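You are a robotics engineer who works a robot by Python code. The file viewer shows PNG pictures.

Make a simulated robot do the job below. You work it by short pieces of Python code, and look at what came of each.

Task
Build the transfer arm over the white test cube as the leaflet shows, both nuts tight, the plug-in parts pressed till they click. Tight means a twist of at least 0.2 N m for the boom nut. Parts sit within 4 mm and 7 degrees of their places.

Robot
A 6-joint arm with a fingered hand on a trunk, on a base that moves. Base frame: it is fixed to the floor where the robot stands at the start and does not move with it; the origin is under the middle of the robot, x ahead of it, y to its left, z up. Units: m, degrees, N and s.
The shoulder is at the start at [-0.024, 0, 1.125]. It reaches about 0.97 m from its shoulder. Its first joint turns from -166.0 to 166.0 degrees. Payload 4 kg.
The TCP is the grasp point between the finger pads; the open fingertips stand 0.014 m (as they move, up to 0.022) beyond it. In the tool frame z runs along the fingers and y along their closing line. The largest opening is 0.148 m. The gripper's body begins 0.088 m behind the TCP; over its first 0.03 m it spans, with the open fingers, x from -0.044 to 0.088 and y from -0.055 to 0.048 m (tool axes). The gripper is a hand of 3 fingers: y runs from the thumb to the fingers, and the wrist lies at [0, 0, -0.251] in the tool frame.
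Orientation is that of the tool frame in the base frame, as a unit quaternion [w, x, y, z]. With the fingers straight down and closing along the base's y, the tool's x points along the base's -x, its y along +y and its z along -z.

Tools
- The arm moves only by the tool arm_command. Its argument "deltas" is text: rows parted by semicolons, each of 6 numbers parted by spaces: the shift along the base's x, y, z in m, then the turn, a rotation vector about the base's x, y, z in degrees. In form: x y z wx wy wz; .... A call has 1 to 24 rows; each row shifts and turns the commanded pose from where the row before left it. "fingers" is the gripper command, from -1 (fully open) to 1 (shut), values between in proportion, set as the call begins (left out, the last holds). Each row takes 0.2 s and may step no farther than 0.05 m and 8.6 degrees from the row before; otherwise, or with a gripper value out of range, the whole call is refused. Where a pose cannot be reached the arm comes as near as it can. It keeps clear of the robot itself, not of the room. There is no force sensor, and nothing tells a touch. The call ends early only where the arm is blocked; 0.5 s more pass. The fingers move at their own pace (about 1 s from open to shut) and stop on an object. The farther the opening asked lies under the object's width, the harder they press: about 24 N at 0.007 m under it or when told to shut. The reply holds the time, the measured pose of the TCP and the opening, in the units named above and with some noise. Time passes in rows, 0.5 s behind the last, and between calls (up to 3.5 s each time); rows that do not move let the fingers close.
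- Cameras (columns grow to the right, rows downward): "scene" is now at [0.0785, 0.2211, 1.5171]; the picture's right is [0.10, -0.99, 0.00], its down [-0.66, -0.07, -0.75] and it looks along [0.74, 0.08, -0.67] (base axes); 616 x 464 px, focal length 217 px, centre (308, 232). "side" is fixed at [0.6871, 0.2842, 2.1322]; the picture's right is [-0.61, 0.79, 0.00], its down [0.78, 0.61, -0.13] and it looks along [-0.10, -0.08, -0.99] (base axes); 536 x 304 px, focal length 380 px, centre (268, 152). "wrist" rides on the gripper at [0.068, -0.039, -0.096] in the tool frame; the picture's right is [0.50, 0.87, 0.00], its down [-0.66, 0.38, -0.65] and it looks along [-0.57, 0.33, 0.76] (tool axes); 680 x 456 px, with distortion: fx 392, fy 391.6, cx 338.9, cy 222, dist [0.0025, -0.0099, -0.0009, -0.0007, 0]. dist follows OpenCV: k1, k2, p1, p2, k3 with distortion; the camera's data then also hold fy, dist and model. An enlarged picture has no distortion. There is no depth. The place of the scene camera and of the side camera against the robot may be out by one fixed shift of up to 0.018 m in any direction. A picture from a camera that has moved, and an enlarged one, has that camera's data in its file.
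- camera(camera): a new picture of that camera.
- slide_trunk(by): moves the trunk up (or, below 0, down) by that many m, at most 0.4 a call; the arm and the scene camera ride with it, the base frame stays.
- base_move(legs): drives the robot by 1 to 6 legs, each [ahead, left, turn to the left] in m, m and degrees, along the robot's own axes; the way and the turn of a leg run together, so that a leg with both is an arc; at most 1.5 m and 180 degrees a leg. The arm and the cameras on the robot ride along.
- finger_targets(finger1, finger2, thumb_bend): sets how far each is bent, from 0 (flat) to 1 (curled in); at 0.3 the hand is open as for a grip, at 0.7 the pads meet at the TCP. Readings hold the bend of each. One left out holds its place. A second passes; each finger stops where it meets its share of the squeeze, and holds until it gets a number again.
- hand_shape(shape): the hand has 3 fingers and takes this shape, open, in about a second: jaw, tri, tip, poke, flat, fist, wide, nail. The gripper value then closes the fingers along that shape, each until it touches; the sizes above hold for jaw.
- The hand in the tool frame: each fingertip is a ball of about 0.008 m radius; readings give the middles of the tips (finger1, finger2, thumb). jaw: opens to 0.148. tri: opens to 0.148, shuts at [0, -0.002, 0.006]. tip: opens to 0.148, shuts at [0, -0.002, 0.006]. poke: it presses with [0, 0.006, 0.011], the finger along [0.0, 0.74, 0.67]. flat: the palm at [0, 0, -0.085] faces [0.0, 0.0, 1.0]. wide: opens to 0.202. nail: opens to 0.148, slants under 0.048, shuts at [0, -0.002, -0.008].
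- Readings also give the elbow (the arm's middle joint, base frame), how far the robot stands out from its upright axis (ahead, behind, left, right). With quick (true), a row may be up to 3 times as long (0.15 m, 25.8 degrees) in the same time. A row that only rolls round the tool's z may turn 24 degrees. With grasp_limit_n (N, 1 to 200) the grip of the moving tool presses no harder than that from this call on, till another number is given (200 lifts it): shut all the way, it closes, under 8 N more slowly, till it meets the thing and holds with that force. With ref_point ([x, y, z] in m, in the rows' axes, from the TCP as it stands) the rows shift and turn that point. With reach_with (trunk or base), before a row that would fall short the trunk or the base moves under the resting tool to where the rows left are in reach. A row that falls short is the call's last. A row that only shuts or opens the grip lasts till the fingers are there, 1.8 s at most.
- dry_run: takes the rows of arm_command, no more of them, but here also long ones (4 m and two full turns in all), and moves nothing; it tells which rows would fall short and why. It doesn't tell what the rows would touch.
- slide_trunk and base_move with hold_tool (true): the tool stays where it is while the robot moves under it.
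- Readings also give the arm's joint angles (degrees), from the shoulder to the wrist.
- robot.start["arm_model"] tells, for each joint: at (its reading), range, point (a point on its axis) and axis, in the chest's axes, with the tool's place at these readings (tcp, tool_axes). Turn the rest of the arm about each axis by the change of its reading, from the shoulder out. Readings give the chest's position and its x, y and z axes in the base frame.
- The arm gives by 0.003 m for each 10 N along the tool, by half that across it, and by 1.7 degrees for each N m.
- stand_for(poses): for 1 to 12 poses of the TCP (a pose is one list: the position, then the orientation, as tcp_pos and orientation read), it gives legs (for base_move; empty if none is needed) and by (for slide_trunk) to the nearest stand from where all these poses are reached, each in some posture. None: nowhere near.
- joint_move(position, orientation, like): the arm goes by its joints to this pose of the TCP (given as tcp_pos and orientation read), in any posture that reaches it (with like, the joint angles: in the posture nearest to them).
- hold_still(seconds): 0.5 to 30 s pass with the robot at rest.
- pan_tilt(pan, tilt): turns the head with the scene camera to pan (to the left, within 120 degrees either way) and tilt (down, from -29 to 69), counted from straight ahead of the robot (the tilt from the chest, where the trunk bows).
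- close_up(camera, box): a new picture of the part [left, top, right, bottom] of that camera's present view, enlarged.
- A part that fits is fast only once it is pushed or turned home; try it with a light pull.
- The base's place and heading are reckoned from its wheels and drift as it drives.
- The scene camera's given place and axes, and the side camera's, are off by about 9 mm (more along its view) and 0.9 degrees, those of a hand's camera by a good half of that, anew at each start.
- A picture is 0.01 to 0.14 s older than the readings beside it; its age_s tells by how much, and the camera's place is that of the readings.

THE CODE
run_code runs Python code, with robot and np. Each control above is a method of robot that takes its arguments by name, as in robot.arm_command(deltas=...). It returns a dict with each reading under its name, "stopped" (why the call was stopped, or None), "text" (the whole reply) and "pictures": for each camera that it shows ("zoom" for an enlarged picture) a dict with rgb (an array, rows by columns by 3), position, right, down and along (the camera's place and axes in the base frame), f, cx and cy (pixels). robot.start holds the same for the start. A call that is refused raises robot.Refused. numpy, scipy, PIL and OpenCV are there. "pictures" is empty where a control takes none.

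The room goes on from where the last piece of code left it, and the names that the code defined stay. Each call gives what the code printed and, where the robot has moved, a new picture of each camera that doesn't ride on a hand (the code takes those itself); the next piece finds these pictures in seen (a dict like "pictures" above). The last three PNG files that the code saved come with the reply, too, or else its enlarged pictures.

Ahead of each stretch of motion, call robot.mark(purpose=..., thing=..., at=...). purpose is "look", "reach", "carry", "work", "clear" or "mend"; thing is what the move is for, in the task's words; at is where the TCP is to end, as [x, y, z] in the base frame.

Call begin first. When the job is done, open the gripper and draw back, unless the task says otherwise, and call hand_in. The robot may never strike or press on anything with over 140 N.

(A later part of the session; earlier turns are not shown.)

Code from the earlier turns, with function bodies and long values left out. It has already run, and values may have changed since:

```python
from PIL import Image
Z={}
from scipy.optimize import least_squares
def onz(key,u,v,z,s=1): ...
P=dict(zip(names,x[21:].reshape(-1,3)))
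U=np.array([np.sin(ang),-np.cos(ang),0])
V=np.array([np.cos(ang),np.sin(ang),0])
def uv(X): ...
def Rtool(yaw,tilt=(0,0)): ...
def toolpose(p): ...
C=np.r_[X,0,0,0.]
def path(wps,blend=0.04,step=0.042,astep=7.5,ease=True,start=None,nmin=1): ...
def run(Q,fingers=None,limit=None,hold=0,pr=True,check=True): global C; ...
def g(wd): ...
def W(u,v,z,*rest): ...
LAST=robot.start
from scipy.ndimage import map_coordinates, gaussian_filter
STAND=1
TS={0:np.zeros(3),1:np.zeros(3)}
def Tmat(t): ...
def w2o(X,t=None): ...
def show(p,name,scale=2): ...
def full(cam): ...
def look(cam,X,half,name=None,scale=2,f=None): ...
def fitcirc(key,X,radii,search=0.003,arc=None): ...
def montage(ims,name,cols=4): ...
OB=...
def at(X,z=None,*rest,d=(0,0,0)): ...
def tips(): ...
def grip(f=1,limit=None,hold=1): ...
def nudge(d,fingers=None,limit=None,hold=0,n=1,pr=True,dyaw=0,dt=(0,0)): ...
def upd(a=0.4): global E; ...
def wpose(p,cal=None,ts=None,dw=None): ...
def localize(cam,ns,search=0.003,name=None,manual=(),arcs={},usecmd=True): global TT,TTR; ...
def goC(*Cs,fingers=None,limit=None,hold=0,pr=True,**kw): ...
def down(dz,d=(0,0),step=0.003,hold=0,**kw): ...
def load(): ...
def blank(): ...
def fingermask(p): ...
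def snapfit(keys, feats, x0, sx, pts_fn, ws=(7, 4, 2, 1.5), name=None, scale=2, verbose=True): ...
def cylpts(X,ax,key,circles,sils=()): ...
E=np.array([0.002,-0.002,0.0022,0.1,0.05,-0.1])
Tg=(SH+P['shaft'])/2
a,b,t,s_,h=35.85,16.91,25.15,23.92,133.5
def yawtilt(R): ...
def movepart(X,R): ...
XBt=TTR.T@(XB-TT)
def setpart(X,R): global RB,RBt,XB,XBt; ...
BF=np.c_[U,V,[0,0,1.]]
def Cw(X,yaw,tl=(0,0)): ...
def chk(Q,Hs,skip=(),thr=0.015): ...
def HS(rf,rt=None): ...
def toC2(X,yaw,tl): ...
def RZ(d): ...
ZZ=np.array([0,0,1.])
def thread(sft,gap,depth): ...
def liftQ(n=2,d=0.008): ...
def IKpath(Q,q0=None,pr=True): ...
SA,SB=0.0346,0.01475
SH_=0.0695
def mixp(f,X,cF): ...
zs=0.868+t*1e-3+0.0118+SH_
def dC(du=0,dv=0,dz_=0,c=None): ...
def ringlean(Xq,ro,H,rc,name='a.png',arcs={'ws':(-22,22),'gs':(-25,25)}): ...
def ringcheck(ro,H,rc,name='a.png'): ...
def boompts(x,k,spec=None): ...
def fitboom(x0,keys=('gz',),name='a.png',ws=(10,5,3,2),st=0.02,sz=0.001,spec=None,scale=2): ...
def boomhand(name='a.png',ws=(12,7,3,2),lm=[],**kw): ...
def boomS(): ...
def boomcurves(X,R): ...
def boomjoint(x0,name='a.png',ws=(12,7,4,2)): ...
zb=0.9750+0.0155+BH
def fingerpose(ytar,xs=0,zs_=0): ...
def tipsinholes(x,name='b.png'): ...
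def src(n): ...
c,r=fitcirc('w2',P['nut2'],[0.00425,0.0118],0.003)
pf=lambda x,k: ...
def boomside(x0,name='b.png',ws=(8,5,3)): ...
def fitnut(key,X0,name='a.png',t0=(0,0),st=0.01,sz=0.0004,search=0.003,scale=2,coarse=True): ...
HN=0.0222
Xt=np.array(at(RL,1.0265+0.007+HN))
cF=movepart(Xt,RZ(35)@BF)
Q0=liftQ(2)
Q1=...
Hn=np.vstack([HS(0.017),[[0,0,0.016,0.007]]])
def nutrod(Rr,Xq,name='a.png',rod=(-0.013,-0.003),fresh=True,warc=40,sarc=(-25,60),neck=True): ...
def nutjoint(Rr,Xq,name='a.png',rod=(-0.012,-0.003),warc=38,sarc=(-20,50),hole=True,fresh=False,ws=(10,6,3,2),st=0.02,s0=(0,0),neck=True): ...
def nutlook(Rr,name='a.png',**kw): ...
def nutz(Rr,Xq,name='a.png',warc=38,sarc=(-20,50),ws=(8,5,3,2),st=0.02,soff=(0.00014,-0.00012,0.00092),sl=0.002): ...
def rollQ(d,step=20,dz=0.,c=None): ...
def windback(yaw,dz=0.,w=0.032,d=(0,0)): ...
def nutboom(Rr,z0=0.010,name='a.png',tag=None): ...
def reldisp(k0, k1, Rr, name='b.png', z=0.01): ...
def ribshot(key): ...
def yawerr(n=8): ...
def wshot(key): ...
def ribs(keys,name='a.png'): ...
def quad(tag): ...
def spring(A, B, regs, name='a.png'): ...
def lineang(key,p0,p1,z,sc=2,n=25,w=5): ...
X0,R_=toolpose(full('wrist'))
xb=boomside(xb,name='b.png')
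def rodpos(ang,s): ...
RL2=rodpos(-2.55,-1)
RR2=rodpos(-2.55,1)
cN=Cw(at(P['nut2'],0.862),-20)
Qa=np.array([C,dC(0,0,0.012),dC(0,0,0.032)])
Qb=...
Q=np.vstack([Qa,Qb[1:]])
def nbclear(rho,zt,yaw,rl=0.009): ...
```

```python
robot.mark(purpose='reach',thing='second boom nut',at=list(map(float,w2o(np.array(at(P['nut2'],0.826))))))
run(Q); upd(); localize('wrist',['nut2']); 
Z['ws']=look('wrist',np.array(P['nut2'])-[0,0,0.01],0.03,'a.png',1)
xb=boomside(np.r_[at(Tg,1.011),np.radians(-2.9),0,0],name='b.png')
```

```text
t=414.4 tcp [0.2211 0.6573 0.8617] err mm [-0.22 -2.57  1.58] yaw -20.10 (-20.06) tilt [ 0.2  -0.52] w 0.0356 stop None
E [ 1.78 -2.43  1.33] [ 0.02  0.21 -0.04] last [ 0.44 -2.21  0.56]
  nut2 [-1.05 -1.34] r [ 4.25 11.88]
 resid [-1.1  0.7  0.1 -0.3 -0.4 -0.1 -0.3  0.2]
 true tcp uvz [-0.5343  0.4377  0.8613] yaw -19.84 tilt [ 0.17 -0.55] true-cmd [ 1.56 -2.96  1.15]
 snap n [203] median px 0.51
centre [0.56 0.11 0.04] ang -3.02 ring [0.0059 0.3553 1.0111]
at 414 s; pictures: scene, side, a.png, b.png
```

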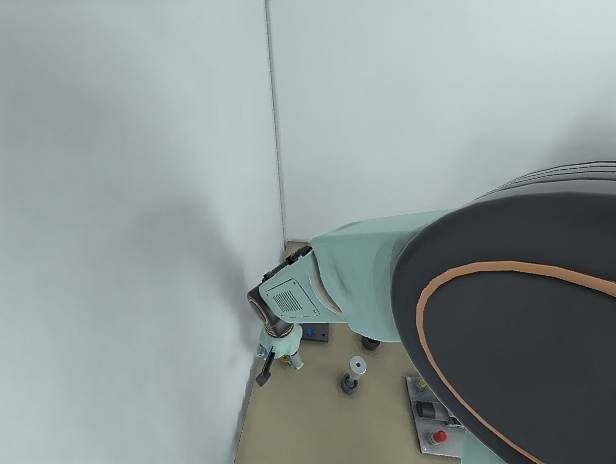

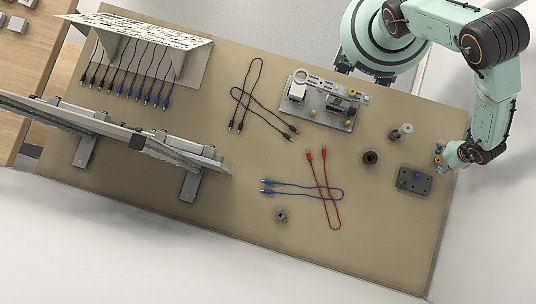

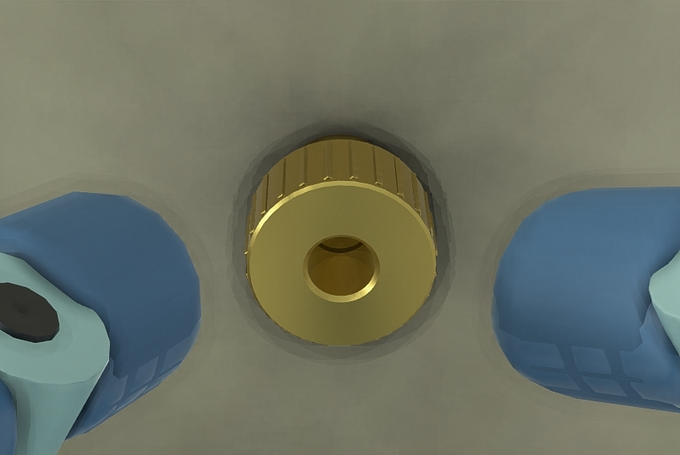

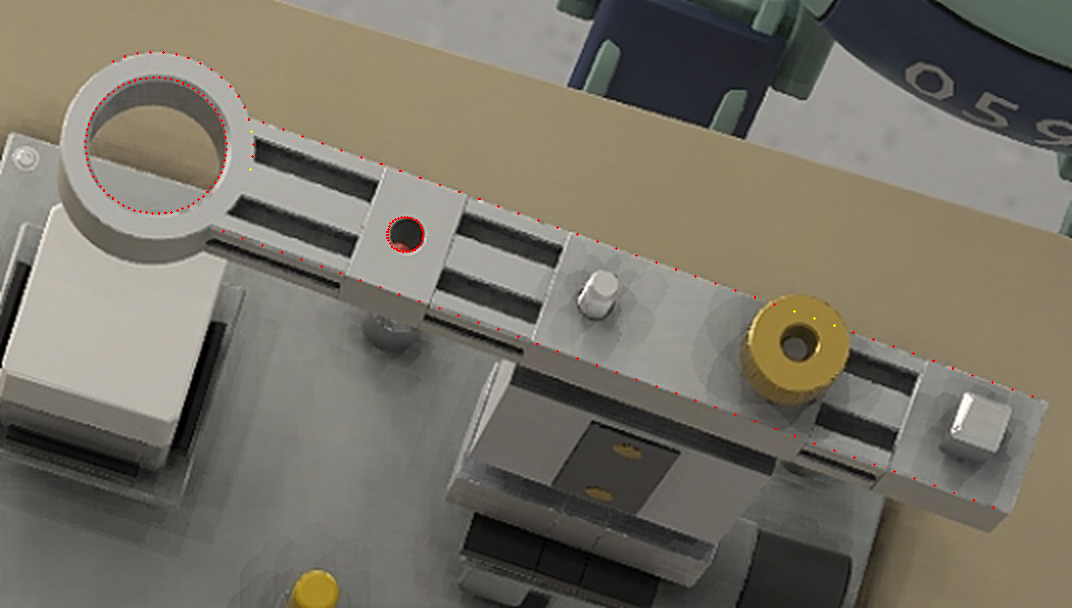

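```python
c1=toC2(at(P['nut2'],0.8252),-20.0,(0,0)); goC(c1,step=0.012)
localize('wrist',['nut2']); d=np.array(at(P['nut2'],TT[2]))-TT; print('left',uv(d)*1e3)
assert np.linalg.norm(d)<0.002
nudge(d*0.8,fingers=1,limit=10,hold=2); tips(); localize('wrist',[])
Z['ws']=look('wrist',TT-[0,0,0.005],0.022); c,r=fitcirc('ws',np.array(at(TT,0.8247)),[0.00425,0.0118],0.003); print(uv(c),r); setpart(c,BF); print(XBt*1e3); show('ws','a.png',1)
OB.pop('nut2',None)
Xt=np.array(at(RR2,1.0265+0.007+HN))
cF=movepart(Xt,RZ(50-C[3])@BF); print(cF)
Q0=liftQ(2)
Q1=path([mixp(0.05,at(P['nut2'],0.93),cF),mixp(0.42,W(-0.40,0.41,1.055),cF),mixp(0.9,W(-0.17,0.365,1.095),cF),cF+[0,0,0.014,0,0,0],cF],blend=[0.05,0.06,0.03,0.008],start=Q0[-1])
Q=np.vstack([Q0,Q1[1:]]); chk(Q[3:],Hn); IKpath(Q)
```

```text
t=415.8 tcp [0.2245 0.6568 0.8242] err mm [ 2.09 -3.46  0.12] yaw -19.99 (-19.93) tilt [-0.14 -0.  ] w 0.0356 stop None
  nut2 [-1.34 -2.  ] r [ 4.21 11.72]
 resid [-1.7  2.   0.1 -0.6 -0.5 -0.  -0.5  0.5]
 true tcp uvz [-0.5325  0.44    0.8255] yaw -19.74 tilt [-0.16 -0.07] true-cmd [ 3.29 -4.15  1.44]
left [-1.7216 -1.1993  0.    ]
Traceback (most recent call last):
  File "code301", line 3, in <module>
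    assert np.linalg.norm(d)<0.002
           ^^^^^^^^^^^^^^^^^^^^^^^
AssertionError
at 416 s; pictures: scene, side, 2024_zoom.png
```

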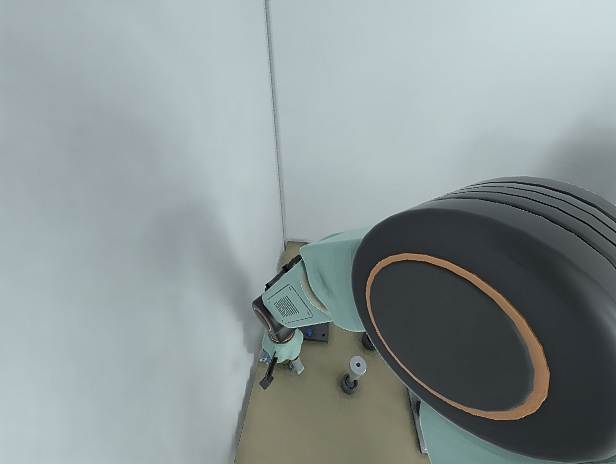

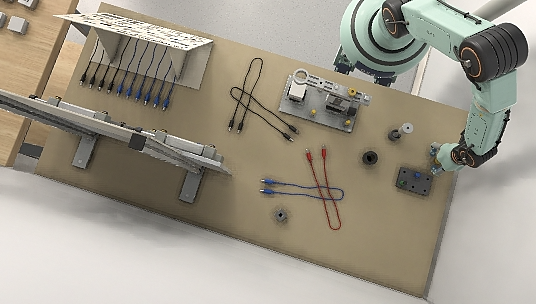

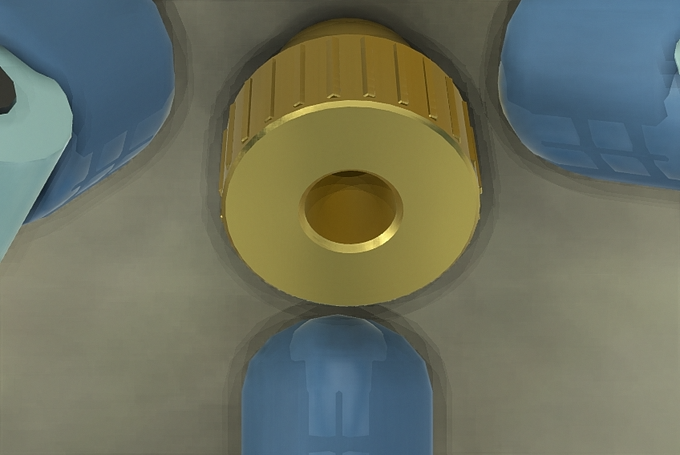

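```python
dd=Tmat(TS[STAND]).T@(d*0.9); c1=C+np.r_[dd[:2],0,0,0,0]
run(np.array([C,c1])); grip(1,10,2); localize('wrist',[])
Z['ws']=look('wrist',TT-[0,0,0.005],0.022); c,r=fitcirc('ws',np.array(at(TT,0.8247)),[0.00425,0.0118],0.003); print(uv(c),r); setpart(c,BF); print(XBt*1e3); show('ws','a.png',1)
OB.pop('nut2',None)
Xt=np.array(at(RR2,1.0265+0.007+HN))
cF=movepart(Xt,RZ(50-C[3])@BF); print(cF)
Q0=liftQ(2)
Q1=path([mixp(0.05,at(P['nut2'],0.93),cF),mixp(0.42,W(-0.40,0.41,1.055),cF),mixp(0.9,W(-0.17,0.365,1.095),cF),cF+[0,0,0.014,0,0,0],cF],blend=[0.05,0.06,0.03,0.008],start=Q0[-1])
Q=np.vstack([Q0,Q1[1:]]); chk(Q[3:],Hn); IKpath(Q)
```

```text
t=416.2 tcp [0.2227 0.6584 0.8248] err mm [ 1.83 -2.93  0.8 ] yaw -20.12 (-19.93) tilt [-0.03 -0.04] w 0.0356 stop None
t=417.6 tcp [0.2228 0.6583 0.8246] err mm [ 1.91 -3.04  0.57] yaw -20.13 (-19.93) tilt [-0.03 -0.02] w 0.0187 stop None
tips r [17.8 17.5 17.2] z [5.3 6.3 6.3] centre [0.19 0.3 ] R-8 9.5 bend [0.65, 0.65, 0.65]
 resid [0. 0. 0. 0. 0. 0.]
 true tcp uvz [-0.5354  0.438   0.825 ] yaw -19.84 tilt [-0.03 -0.02] true-cmd [ 1.95 -3.22  0.92]
[-0.5363  0.4367  0.8247] [np.float64(0.00421), np.float64(0.01172)]
[ 1.5545 -0.2221  0.2654]
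[ 0.2998  0.2353  1.055  50.     -0.4682 -0.1466]
15 rows; near {'rodR': 6.7}
 min [ -42.  -23.  114.  -12.   31. -152.] max [ 30.  28. 129.   5.  66.   2.   0.] end [  30.  -18.  129.    5.   60. -152.]
at 418 s; pictures: scene, side, a.png
```

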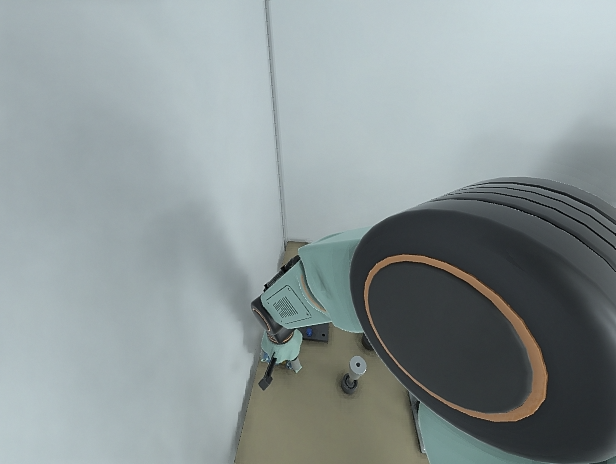

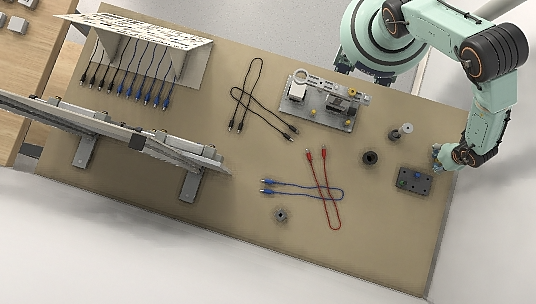

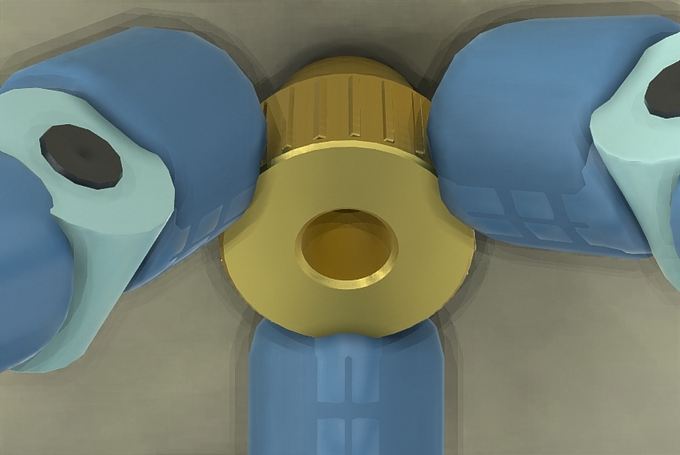

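```python
XBt=np.array([0.0002,0.0003,0.0012])
cF=Cw(Xt+[0,0,0.0012],50,(0,0)); cF[3:]=[50,0.05,-0.03]; cF[:3]+=E[:3]-[0.0022,-0.0029,0.002]
Q1=path([mixp(0.05,at(P['nut2'],0.93),cF),mixp(0.42,W(-0.40,0.41,1.055),cF),mixp(0.9,W(-0.17,0.365,1.095),cF),cF+[0,0,0.014,0,0,0],cF],blend=[0.05,0.06,0.03,0.008],start=Q0[-1])
Q=np.vstack([Q0,Q1[1:]]); chk(Q[3:],Hn)
robot.mark(purpose='carry',thing='second boom nut',at=list(map(float,cF[:3]+E[:3]-[0,0,0.018])))
run(Q); upd(); tips(); localize('wrist',[])
Xq=TT+TTR@XBt; print(uv(Xq-RR2)*1e3)
sft=nutrod(RR2,Xq,name='b.png'); x=nutjoint(RR2,Xq,s0=tuple(sft-uv(Xq-RR2)[:2]))
```

```text
15 rows; near {'rodR': 6.6}
t=421.7 tcp [0.2994 0.2317 1.0571] err mm [ 0.71 -1.95  2.18] yaw 50.26 (50.00) tilt [0.52 0.12] w 0.0191 stop None
E [ 1.42 -2.38  1.45] [0.12 0.32 0.04] last [ 0.9  -2.31  1.64]
tips r [16.7 16.1 17.2] z [5.1 5.6 6.3] centre [ 0.35 -0.54] R-8 8.67 bend [0.65, 0.66, 0.65]
 resid [-0. -0.  0.  0.  0.  0.]
 true tcp uvz [-0.1088  0.3606  1.0565] yaw 50.54 tilt [0.52 0.12] true-cmd [ 1.12 -2.34  1.56]
[-1.0719 -1.1356 28.7616]
ws n [-0.49 -0.87] rod lat 0.89 r 3.99 nut uv [-0.74 -1.29 28.76] rel 0.60 [ 4.29 12.  ]
gs n [-0.35  0.94] rod lat -0.06 r 3.97 nut uv [ 0.5  -0.06 28.76] rel -0.18 [ 4.21 11.72]
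offset u,v mm [-0.53 -0.39]
 snap n [116, 108] median px 0.27
top [-0.3  -0.42 28.49] mouth [-0.81 -0.82  6.29] lean [1.32 1.04] offs [-0.2  -0.98  0.62] [0.05 0.02 1.12] sd [0.06 0.08 0.15] [0.42 0.64]
at 422 s; pictures: scene, side, b.png, a.png
```

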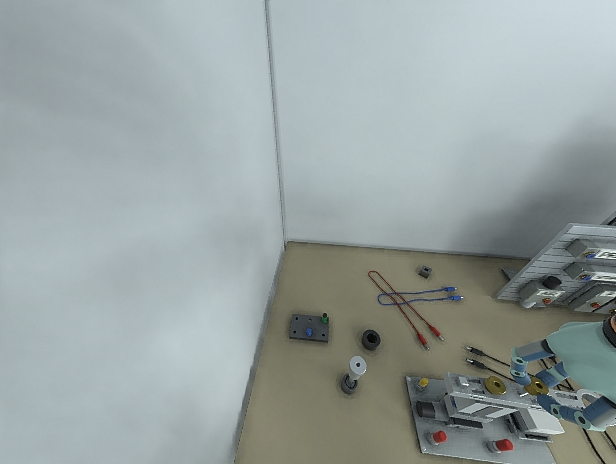

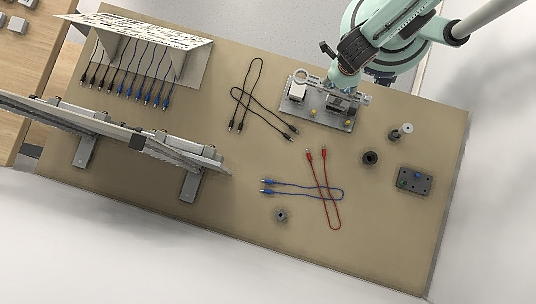

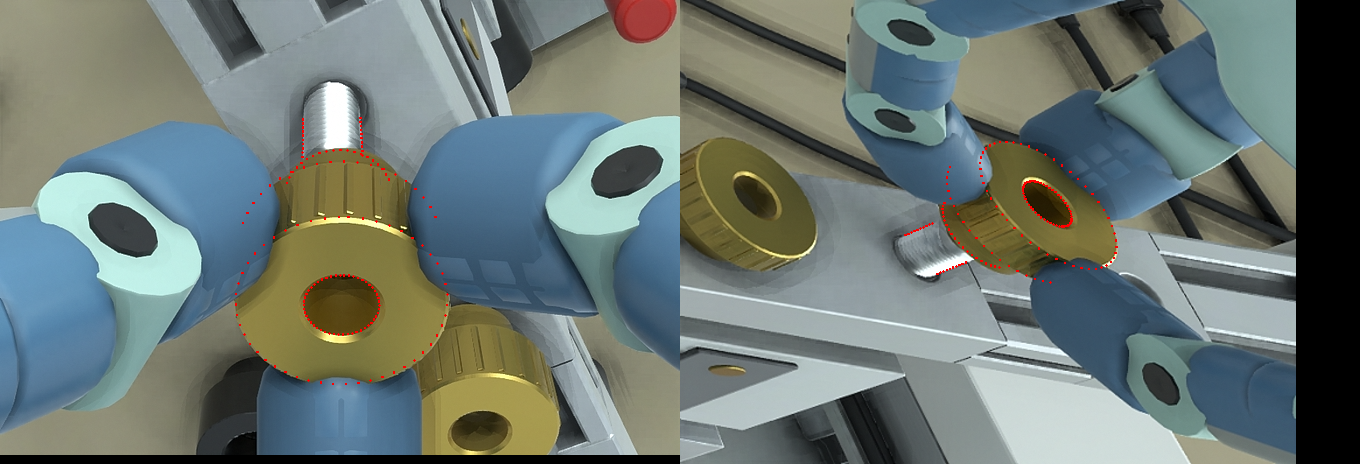

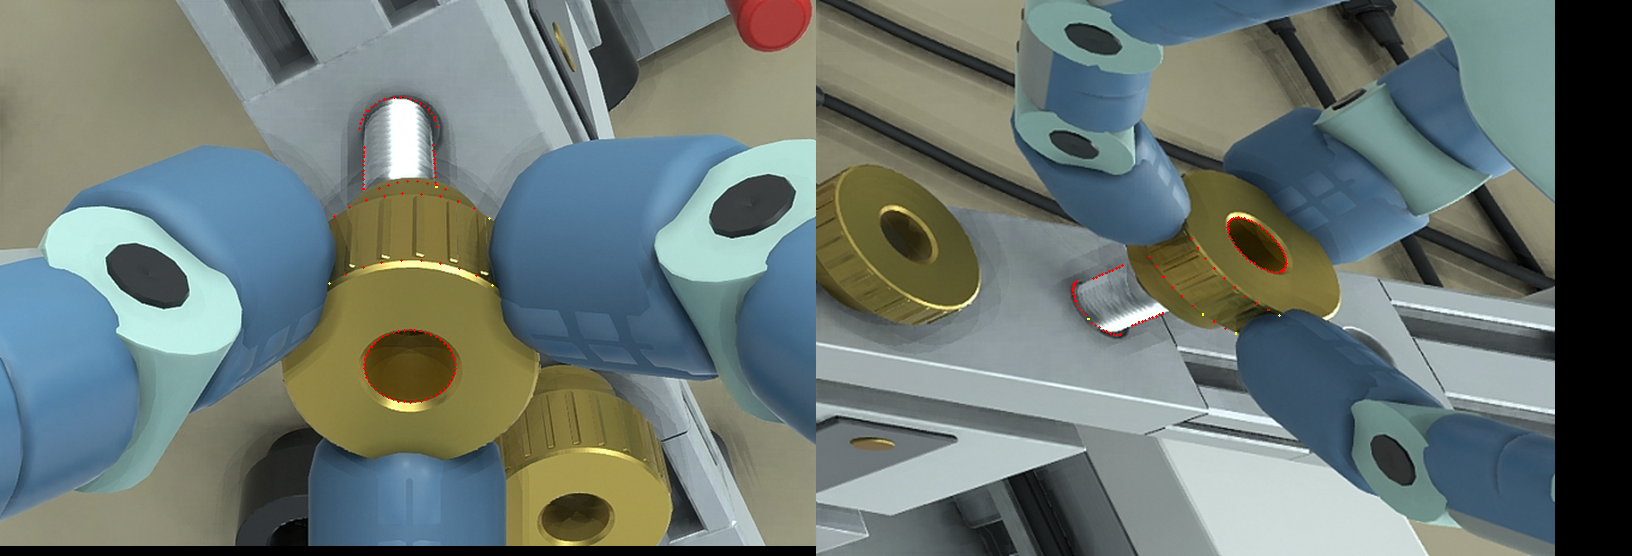

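```python
setpart(x[:3]+x[5:8],BF); print(XBt*1e3)
run(thread([-0.0002,-0.0007],0.0063,0.005)); load(); tips(); Xq=nutlook(RR2,'b.png'); x=nutz(RR2,Xq,soff=(0.00005,0.00002,0.00112))
```

```text
[ 0.7124 -0.0653  0.8493]
t=422.8 tcp [0.3016 0.2304 1.0456] err mm [ 2.11 -3.31  1.97] yaw 50.10 (50.00) tilt [0.43 0.05] w 0.019 stop None
z give mm -0.2 (~-1 N)
tips r [18.4 16.1 17.1] z [6.4 5.6 5.2] centre [1.31 0.08] R-8 9.23 bend [0.65, 0.65, 0.64]
 resid [0. 0. 0. 0. 0. 0.]
 true tcp uvz [-0.1076  0.3621  1.0449] yaw 50.38 tilt [0.43 0.06] true-cmd [ 2.2  -2.95  1.33]
pred [ 0.65  0.1  17.57] wrist [ 0.39 -0.23 17.57] [ 4.25 11.84] scene [ 0.26  0.28 17.57] [ 4.29 11.96]
 snap n [68, 69] median px 0.21
top [-0.25  0.08 16.95] lean [-0.21 -0.23] woff [ 0.47 -0.2   0.3 ] sd [0.53 0.6  0.87] [0.39 0.54] in hand [0.7  0.41 1.17]
at 423 s; pictures: scene, side, b.png, a.png
```

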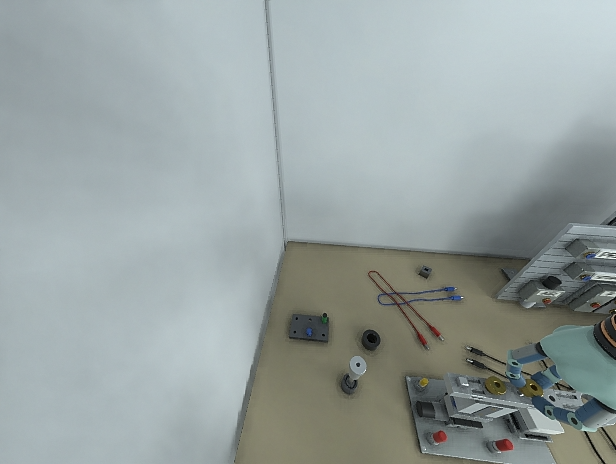

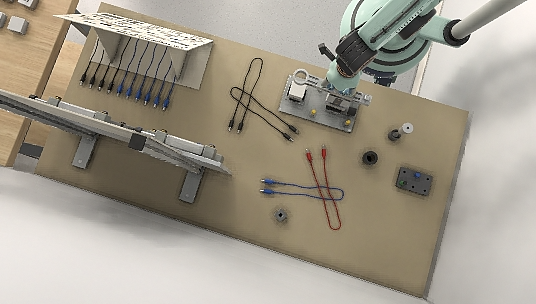

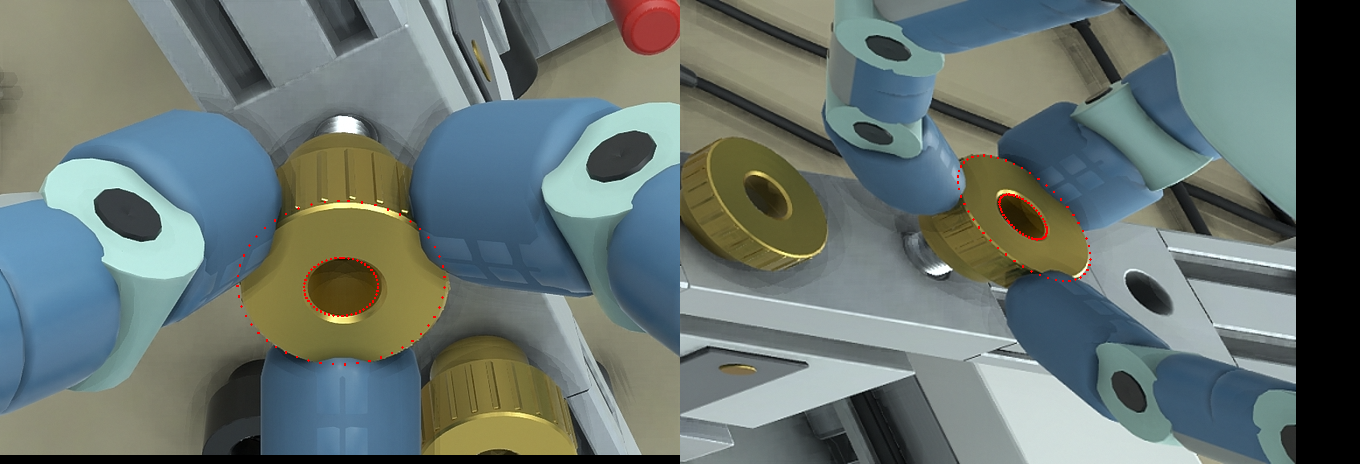

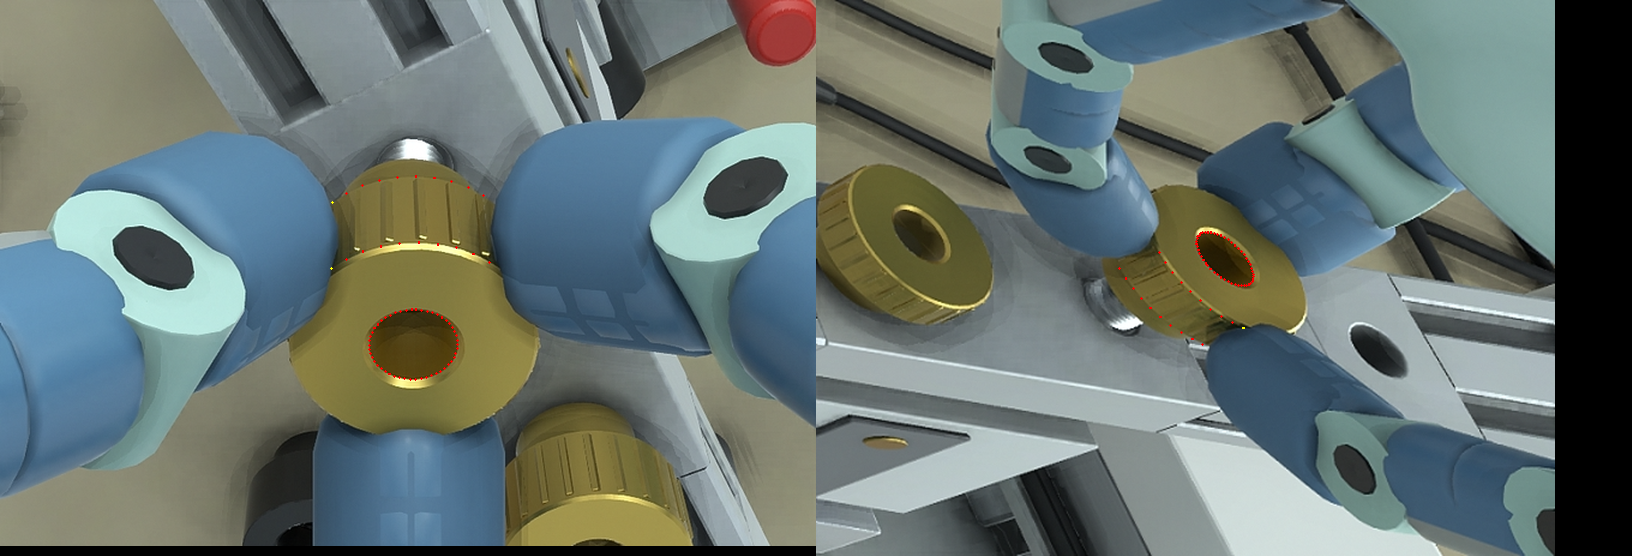

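```python
down(0.0085,step=0.003); load(); tips(); Xq=nutlook(RR2,'b.png'); x=nutz(RR2,Xq+[0,0,0.001],soff=(0.00005,0.00002,0.00112),name=None); wshot('r0')
zt=uv(x[:3]-RR2)[2]; assert 0.0088<zt<0.0125, zt
Z['m0s']=look('scene',np.array(RR2)-0.012*U+[0,0,0.002],0.03)
robot.mark(purpose='work',thing='second boom nut',at=list(map(float,C[:3]+E[:3]-[0,0,0.004])))
print(LAST["joints allow a turn about the tool's z of"])
run(rollQ(-255-C[3],22)); load(); tips(); wshot('r1'); ribs(['r0','r1'])
```

```text
t=423.9 tcp [0.3012 0.2318 1.0388] err mm [ 1.76 -1.96  3.71] yaw 50.12 (50.00) tilt [0.45 0.01] w 0.0197 stop None
z give mm 1.5 (~5 N)
tips r [18.  16.1 17.1] z [5.1 5.6 5.2] centre [ 1.11 -0.03] R-8 9.11 bend [0.65, 0.65, 0.64]
 resid [ 0. -0.  0.  0.  0.  0.]
 true tcp uvz [-0.1081  0.3618  1.0374] yaw 50.41 tilt [0.45 0.01] true-cmd [ 1.79 -2.59  2.28]
pred [ 0.17 -0.16 10.03] wrist [-0.65 -0.2  10.03] [ 4.33 12.04] scene [ 1.63  0.85 10.03] [ 4.25 12.  ]
 snap n [68, 68] median px 0.20
top [ 0.01  0.21 10.69] lean [ 0.48 -0.46] woff [-0.11 -0.69  0.09] sd [0.38 0.42 0.62] [0.41 0.57] in hand [0.85 0.33 0.09]
[320.0, -20.0]
t=427.2 tcp [0.2999 0.2309 1.0377] err mm [ 0.47 -2.86  2.58] yaw -255.10 (-255.00) tilt [0.26 0.13] w 0.0198 stop None
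z give mm 0.6 (~2 N)
tips r [18.  16.9 17.1] z [5.1 6.2 5.2] centre [0.62 0.27] R-8 9.38 bend [0.65, 0.65, 0.64]
at 427 s; pictures: scene, side, b.png, a.png
```

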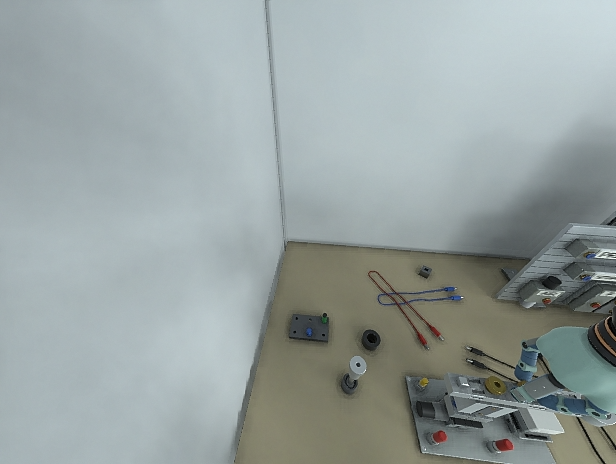

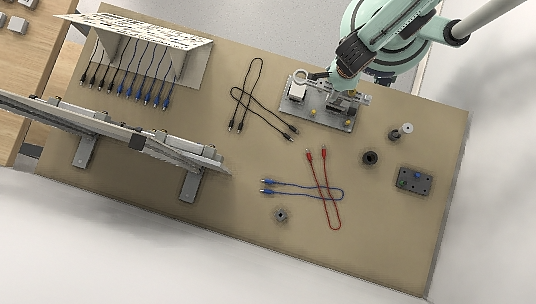

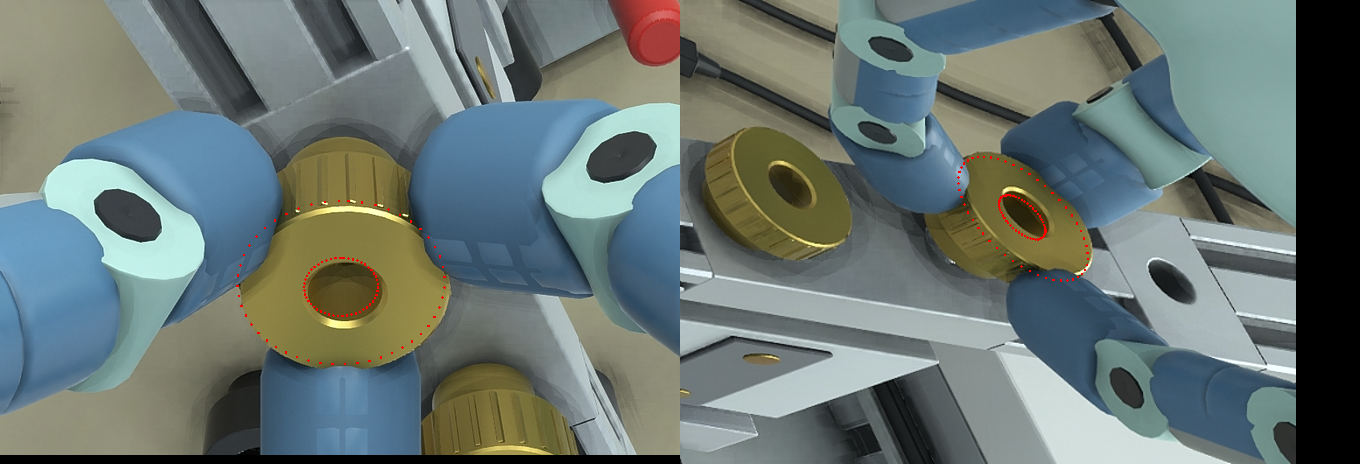

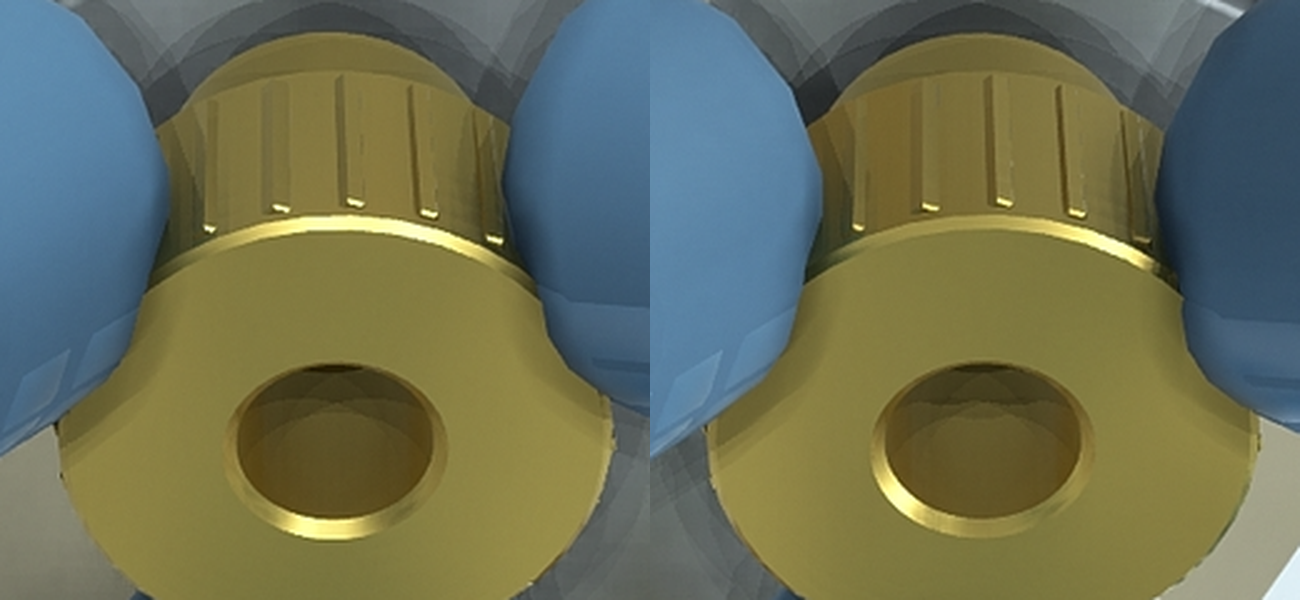

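```python
ZW=1.0393
def windover(yaw,zg,w=0.030,d=(0,0)):
    c1=C.copy(); c1[2]=ZW; Q=rollQ(yaw-C[3],step=23.6,c=c1); c2=dC(d[0],d[1],0,Q[-1]); c2[2]=zg
    return run(np.vstack([C,Q,c2]),fingers=g(w))
def nutdiff(z2=0.009,name='a.png',key='ms'):
    Z[key]=look('scene',np.array(RR2)-0.018*U+[0,0,0.002],0.03); Z[key]['_m']=fingermask(Z[key]); cs=[]
    for Rr,z_ in ((RL2,0.0062),(RR2,z2)):
        c,r=fitcirc(key,np.array(Rr)+[0,0,z_+0.001],[0.00425,0.0118],0.003)
        pf=lambda x,kk: cylpts(c+x[0]*U+x[1]*V,ZZ,kk,[(0,0.00425,0,355)])
        x,sd=snapfit([key],None,[0,0],[.001,.001],pf,ws=(3,2),verbose=False); cs.append(c+x[0]*U+x[1]*V)
    o=wpose(Z[key])[0]; f_=lambda z_: np.linalg.norm((o+(cs[1]-o)*(cs[0][2]+z_-o[2])/(cs[1][2]-o[2])-cs[0])[:2])-0.04784
    dz_=least_squares(lambda z_: f_(z_[0])*1e3,[0.002],x_scale=1e-3).x[0]; c2=o+(cs[1]-o)*(cs[0][2]+dz_-o[2])/(cs[1][2]-o[2]); dd=uv(c2-cs[0])
    print('second nut above first %.2f mm; line %.2f deg; first at'%(dz_*1e3,np.degrees(np.arctan2(dd[1],dd[0]))),np.round(uv(cs[0]-RL2)*1e3,2)); show(key,name,1); return dz_
windover(52,1.0362); nutdiff(0.0095)
localize('wrist',[]); wshot('r0'); show('r0','b.png',1)
```

```text
t=430.7 tcp [0.2999 0.2299 1.0382] err mm [ 0.44 -3.85  1.96] yaw 52.25 (52.00) tilt [0.37 0.21] w 0.0303 stop None
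second nut above first 4.04 mm; line -2.02 deg; first at [-0.4 -0.4  7.2]
 resid [0. 0. 0. 0. 0. 0.]
 true tcp uvz [-0.1078  0.3612  1.0376] yaw 52.54 tilt [0.37 0.21] true-cmd [ 1.26 -3.1   1.38]
at 431 s; pictures: scene, side, a.png, b.png
```

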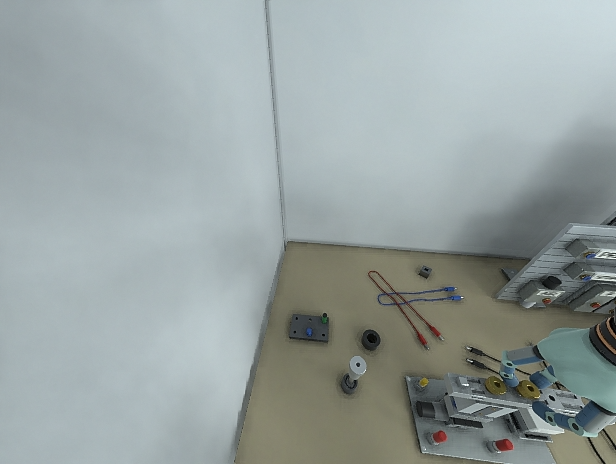

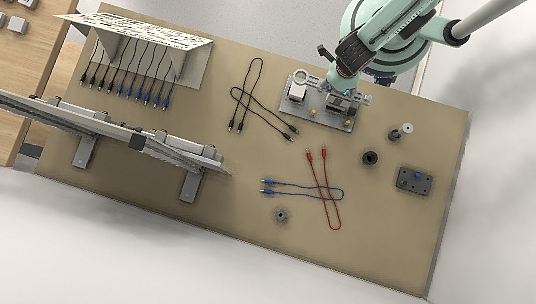

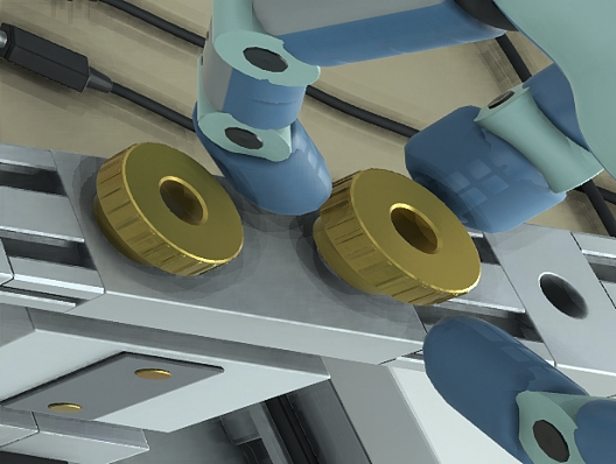

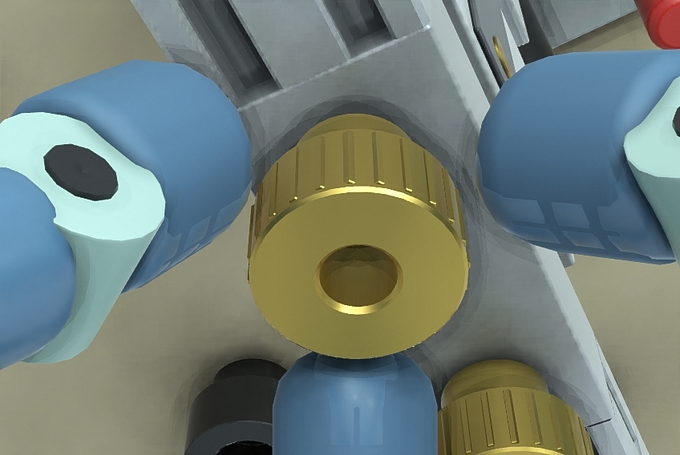

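```python
def stroke(end=-255,limit=12,step=22):
    return run(np.vstack([C,C,rollQ(end-C[3],step)]),fingers=1,limit=limit)
stroke(); load(); tips(); wshot('r1')
windover(52,1.0352); dzn=nutdiff(0.0085); assert 0.002<dzn<0.0038
stroke(); load(); tips(); wshot('r2')
windover(52,1.0346); dzn=nutdiff(0.0075)
montage([Image.fromarray(Z[k]['rgb']) for k in ('r1','r2')],'b.png',2); xb=boomside(np.r_[at(Tg,1.011),np.radians(-2.9),0,0],name=None)
```

```text
t=435.2 tcp [0.301  0.2311 1.0378] err mm [ 1.6  -2.62  1.59] yaw -255.33 (-255.00) tilt [0.33 0.07] w 0.0199 stop None
z give mm -0.5 (~-2 N)
tips r [16.2 17.3 17. ] z [5.6 6.4 5.2] centre [-0.6  -0.18] R-8 8.82 bend [0.66, 0.65, 0.64]
t=438.8 tcp [0.301  0.2307 1.0366] err mm [ 1.58 -3.04  1.43] yaw 51.91 (52.00) tilt [0.41 0.16] w 0.0289 stop None
second nut above first 2.99 mm; line -2.11 deg; first at [-0.46 -0.39  7.2 ]
t=443.1 tcp [0.3014 0.2313 1.0351] err mm [ 1.91 -2.39 -0.08] yaw -255.20 (-255.00) tilt [0.13 0.1 ] w 0.0205 stop None
z give mm -1.9 (~-6 N)
tips r [16.7 16.7 16.8] z [4.4 5.8 4.5] centre [-0.01 -0.07] R-8 8.73 bend [0.65, 0.65, 0.64]
t=446.7 tcp [0.3011 0.231  1.0358] err mm [ 1.67 -2.78  1.23] yaw 52.16 (52.00) tilt [0.18 0.09] w 0.0313 stop None
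second nut above first 2.01 mm; line -1.60 deg; first at [-0.48 -0.43  7.2 ]
 snap n [178] median px 0.71
centre [0.55 0.17 0.04] ang -2.10 ring [0.006  0.3576 1.0111]
at 447 s; pictures: scene, side, a.png, b.png
```

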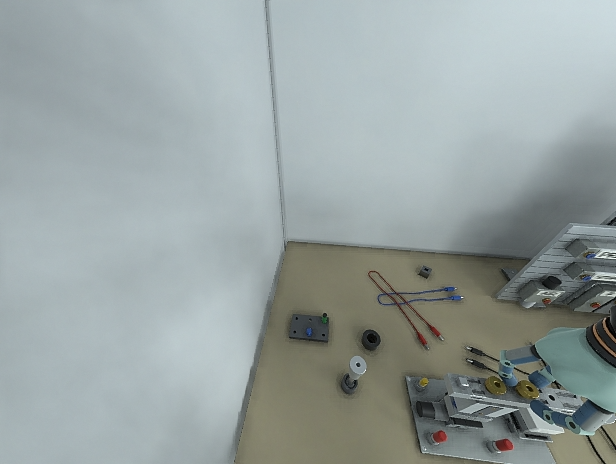

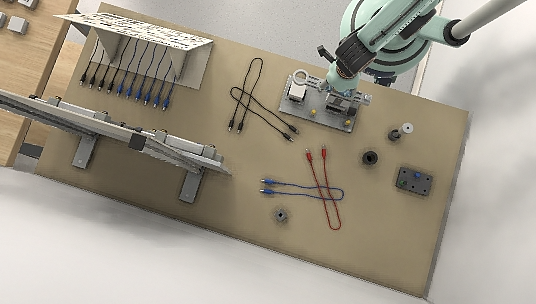

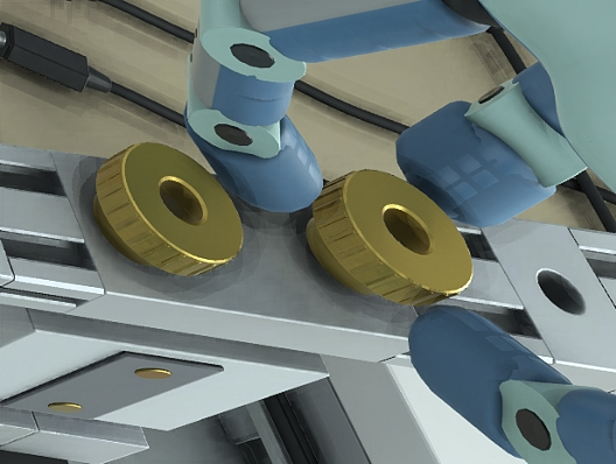

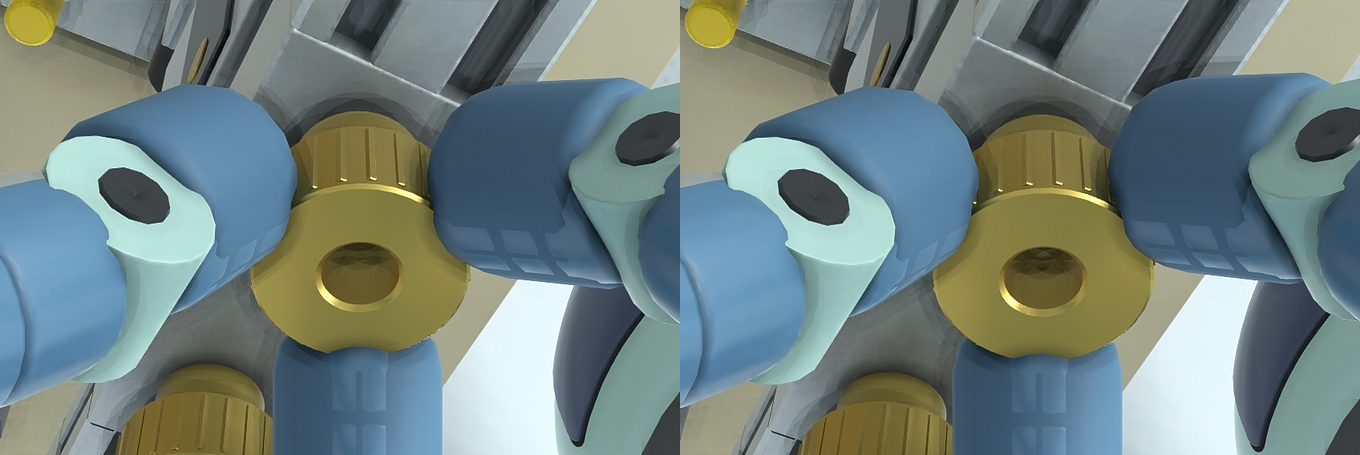

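```python
Z['nA']=Z['ms']
stroke(); load(); tips(); wshot('r1')
windover(52,1.0344); dzn=nutdiff(0.0065)
montage([Image.fromarray(Z[k]['rgb']) for k in ('r1','nA','ms')],'b.png',3); xb=boomside(np.r_[at(Tg,1.011),np.radians(-2.2),0,0],name=None)
```

```text
t=450.6 tcp [0.3017 0.2312 1.0353] err mm [ 2.26 -2.53  0.68] yaw -254.94 (-255.00) tilt [-0.05  0.23] w 0.022 stop None
z give mm -1.0 (~-3 N)
tips r [17.1 16.7 17. ] z [5.3 5.4 5.1] centre [ 0.24 -0.07] R-8 8.93 bend [0.66, 0.65, 0.64]
t=454.2 tcp [0.3013 0.2304 1.0364] err mm [ 1.84 -3.33  1.99] yaw 52.04 (52.00) tilt [0.41 0.32] w 0.0314 stop None
second nut above first 0.95 mm; line -1.60 deg; first at [-0.49 -0.61  7.2 ]
 snap n [177] median px 0.59
centre [0.71 0.26 0.04] ang -2.06 ring [0.0062 0.3578 1.0111]
at 454 s; pictures: scene, side, a.png
```

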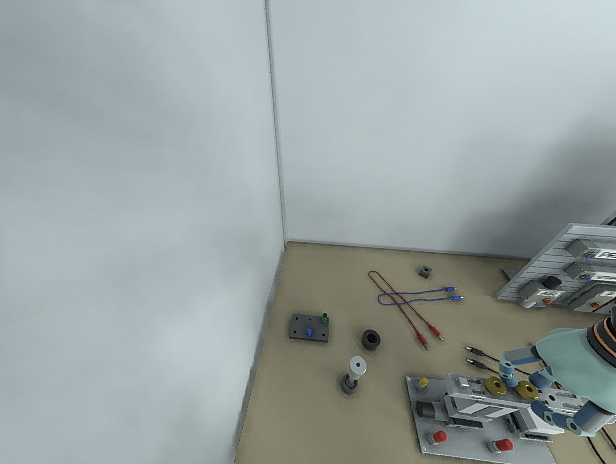

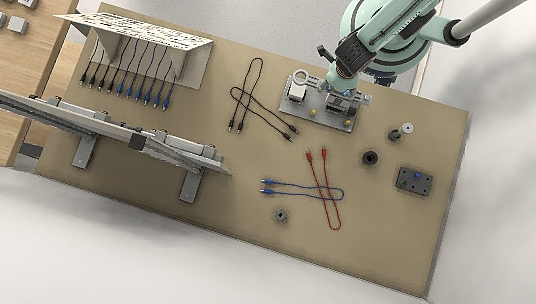

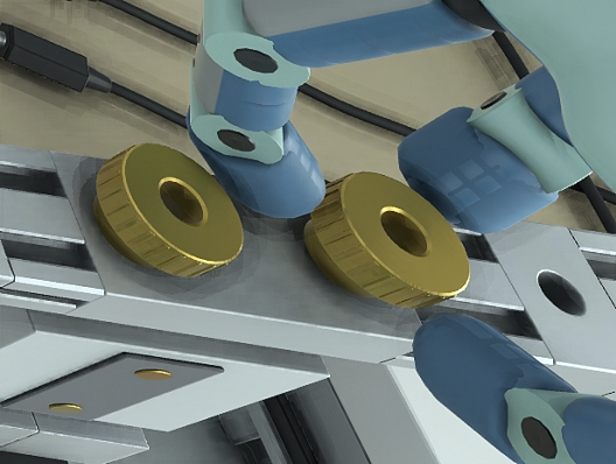

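```python
Z['nB']=Z['ms']
run(np.array([C,C,C]),fingers=1,limit=200); tips(); wshot('r0')
run(rollQ(-108-C[3],20)); load(); tips(); wshot('r1')
ribs(['r0','r1']); xb=boomside(np.r_[at(Tg,1.011),np.radians(-2.2),0,0],name=None); show('r1','b.png',1)
```

```text
t=455.4 tcp [0.3011 0.2303 1.036 ] err mm [ 1.63 -3.43  1.61] yaw 51.92 (52.00) tilt [0.42 0.3 ] w 0.0207 stop None
tips r [16.3 17.4 17.6] z [4.6 6.2 4.6] centre [-0.64 -0.52] R-8 9.12 bend [0.66, 0.65, 0.64]
t=457.9 tcp [0.3014 0.2295 1.0353] err mm [ 2.   -4.24  0.89] yaw -108.08 (-108.00) tilt [-0.12 -0.11] w 0.0204 stop None
z give mm -1.3 (~-4 N)
tips r [16.3 16.6 17.6] z [5.2 6.  4.6] centre [-0.09 -0.75] R-8 8.86 bend [0.66, 0.65, 0.64]
 snap n [180] median px 0.57
centre [0.87 0.16 0.06] ang -2.14 ring [0.0063 0.3575 1.0112]
at 458 s; pictures: scene, side, a.png, b.png
```

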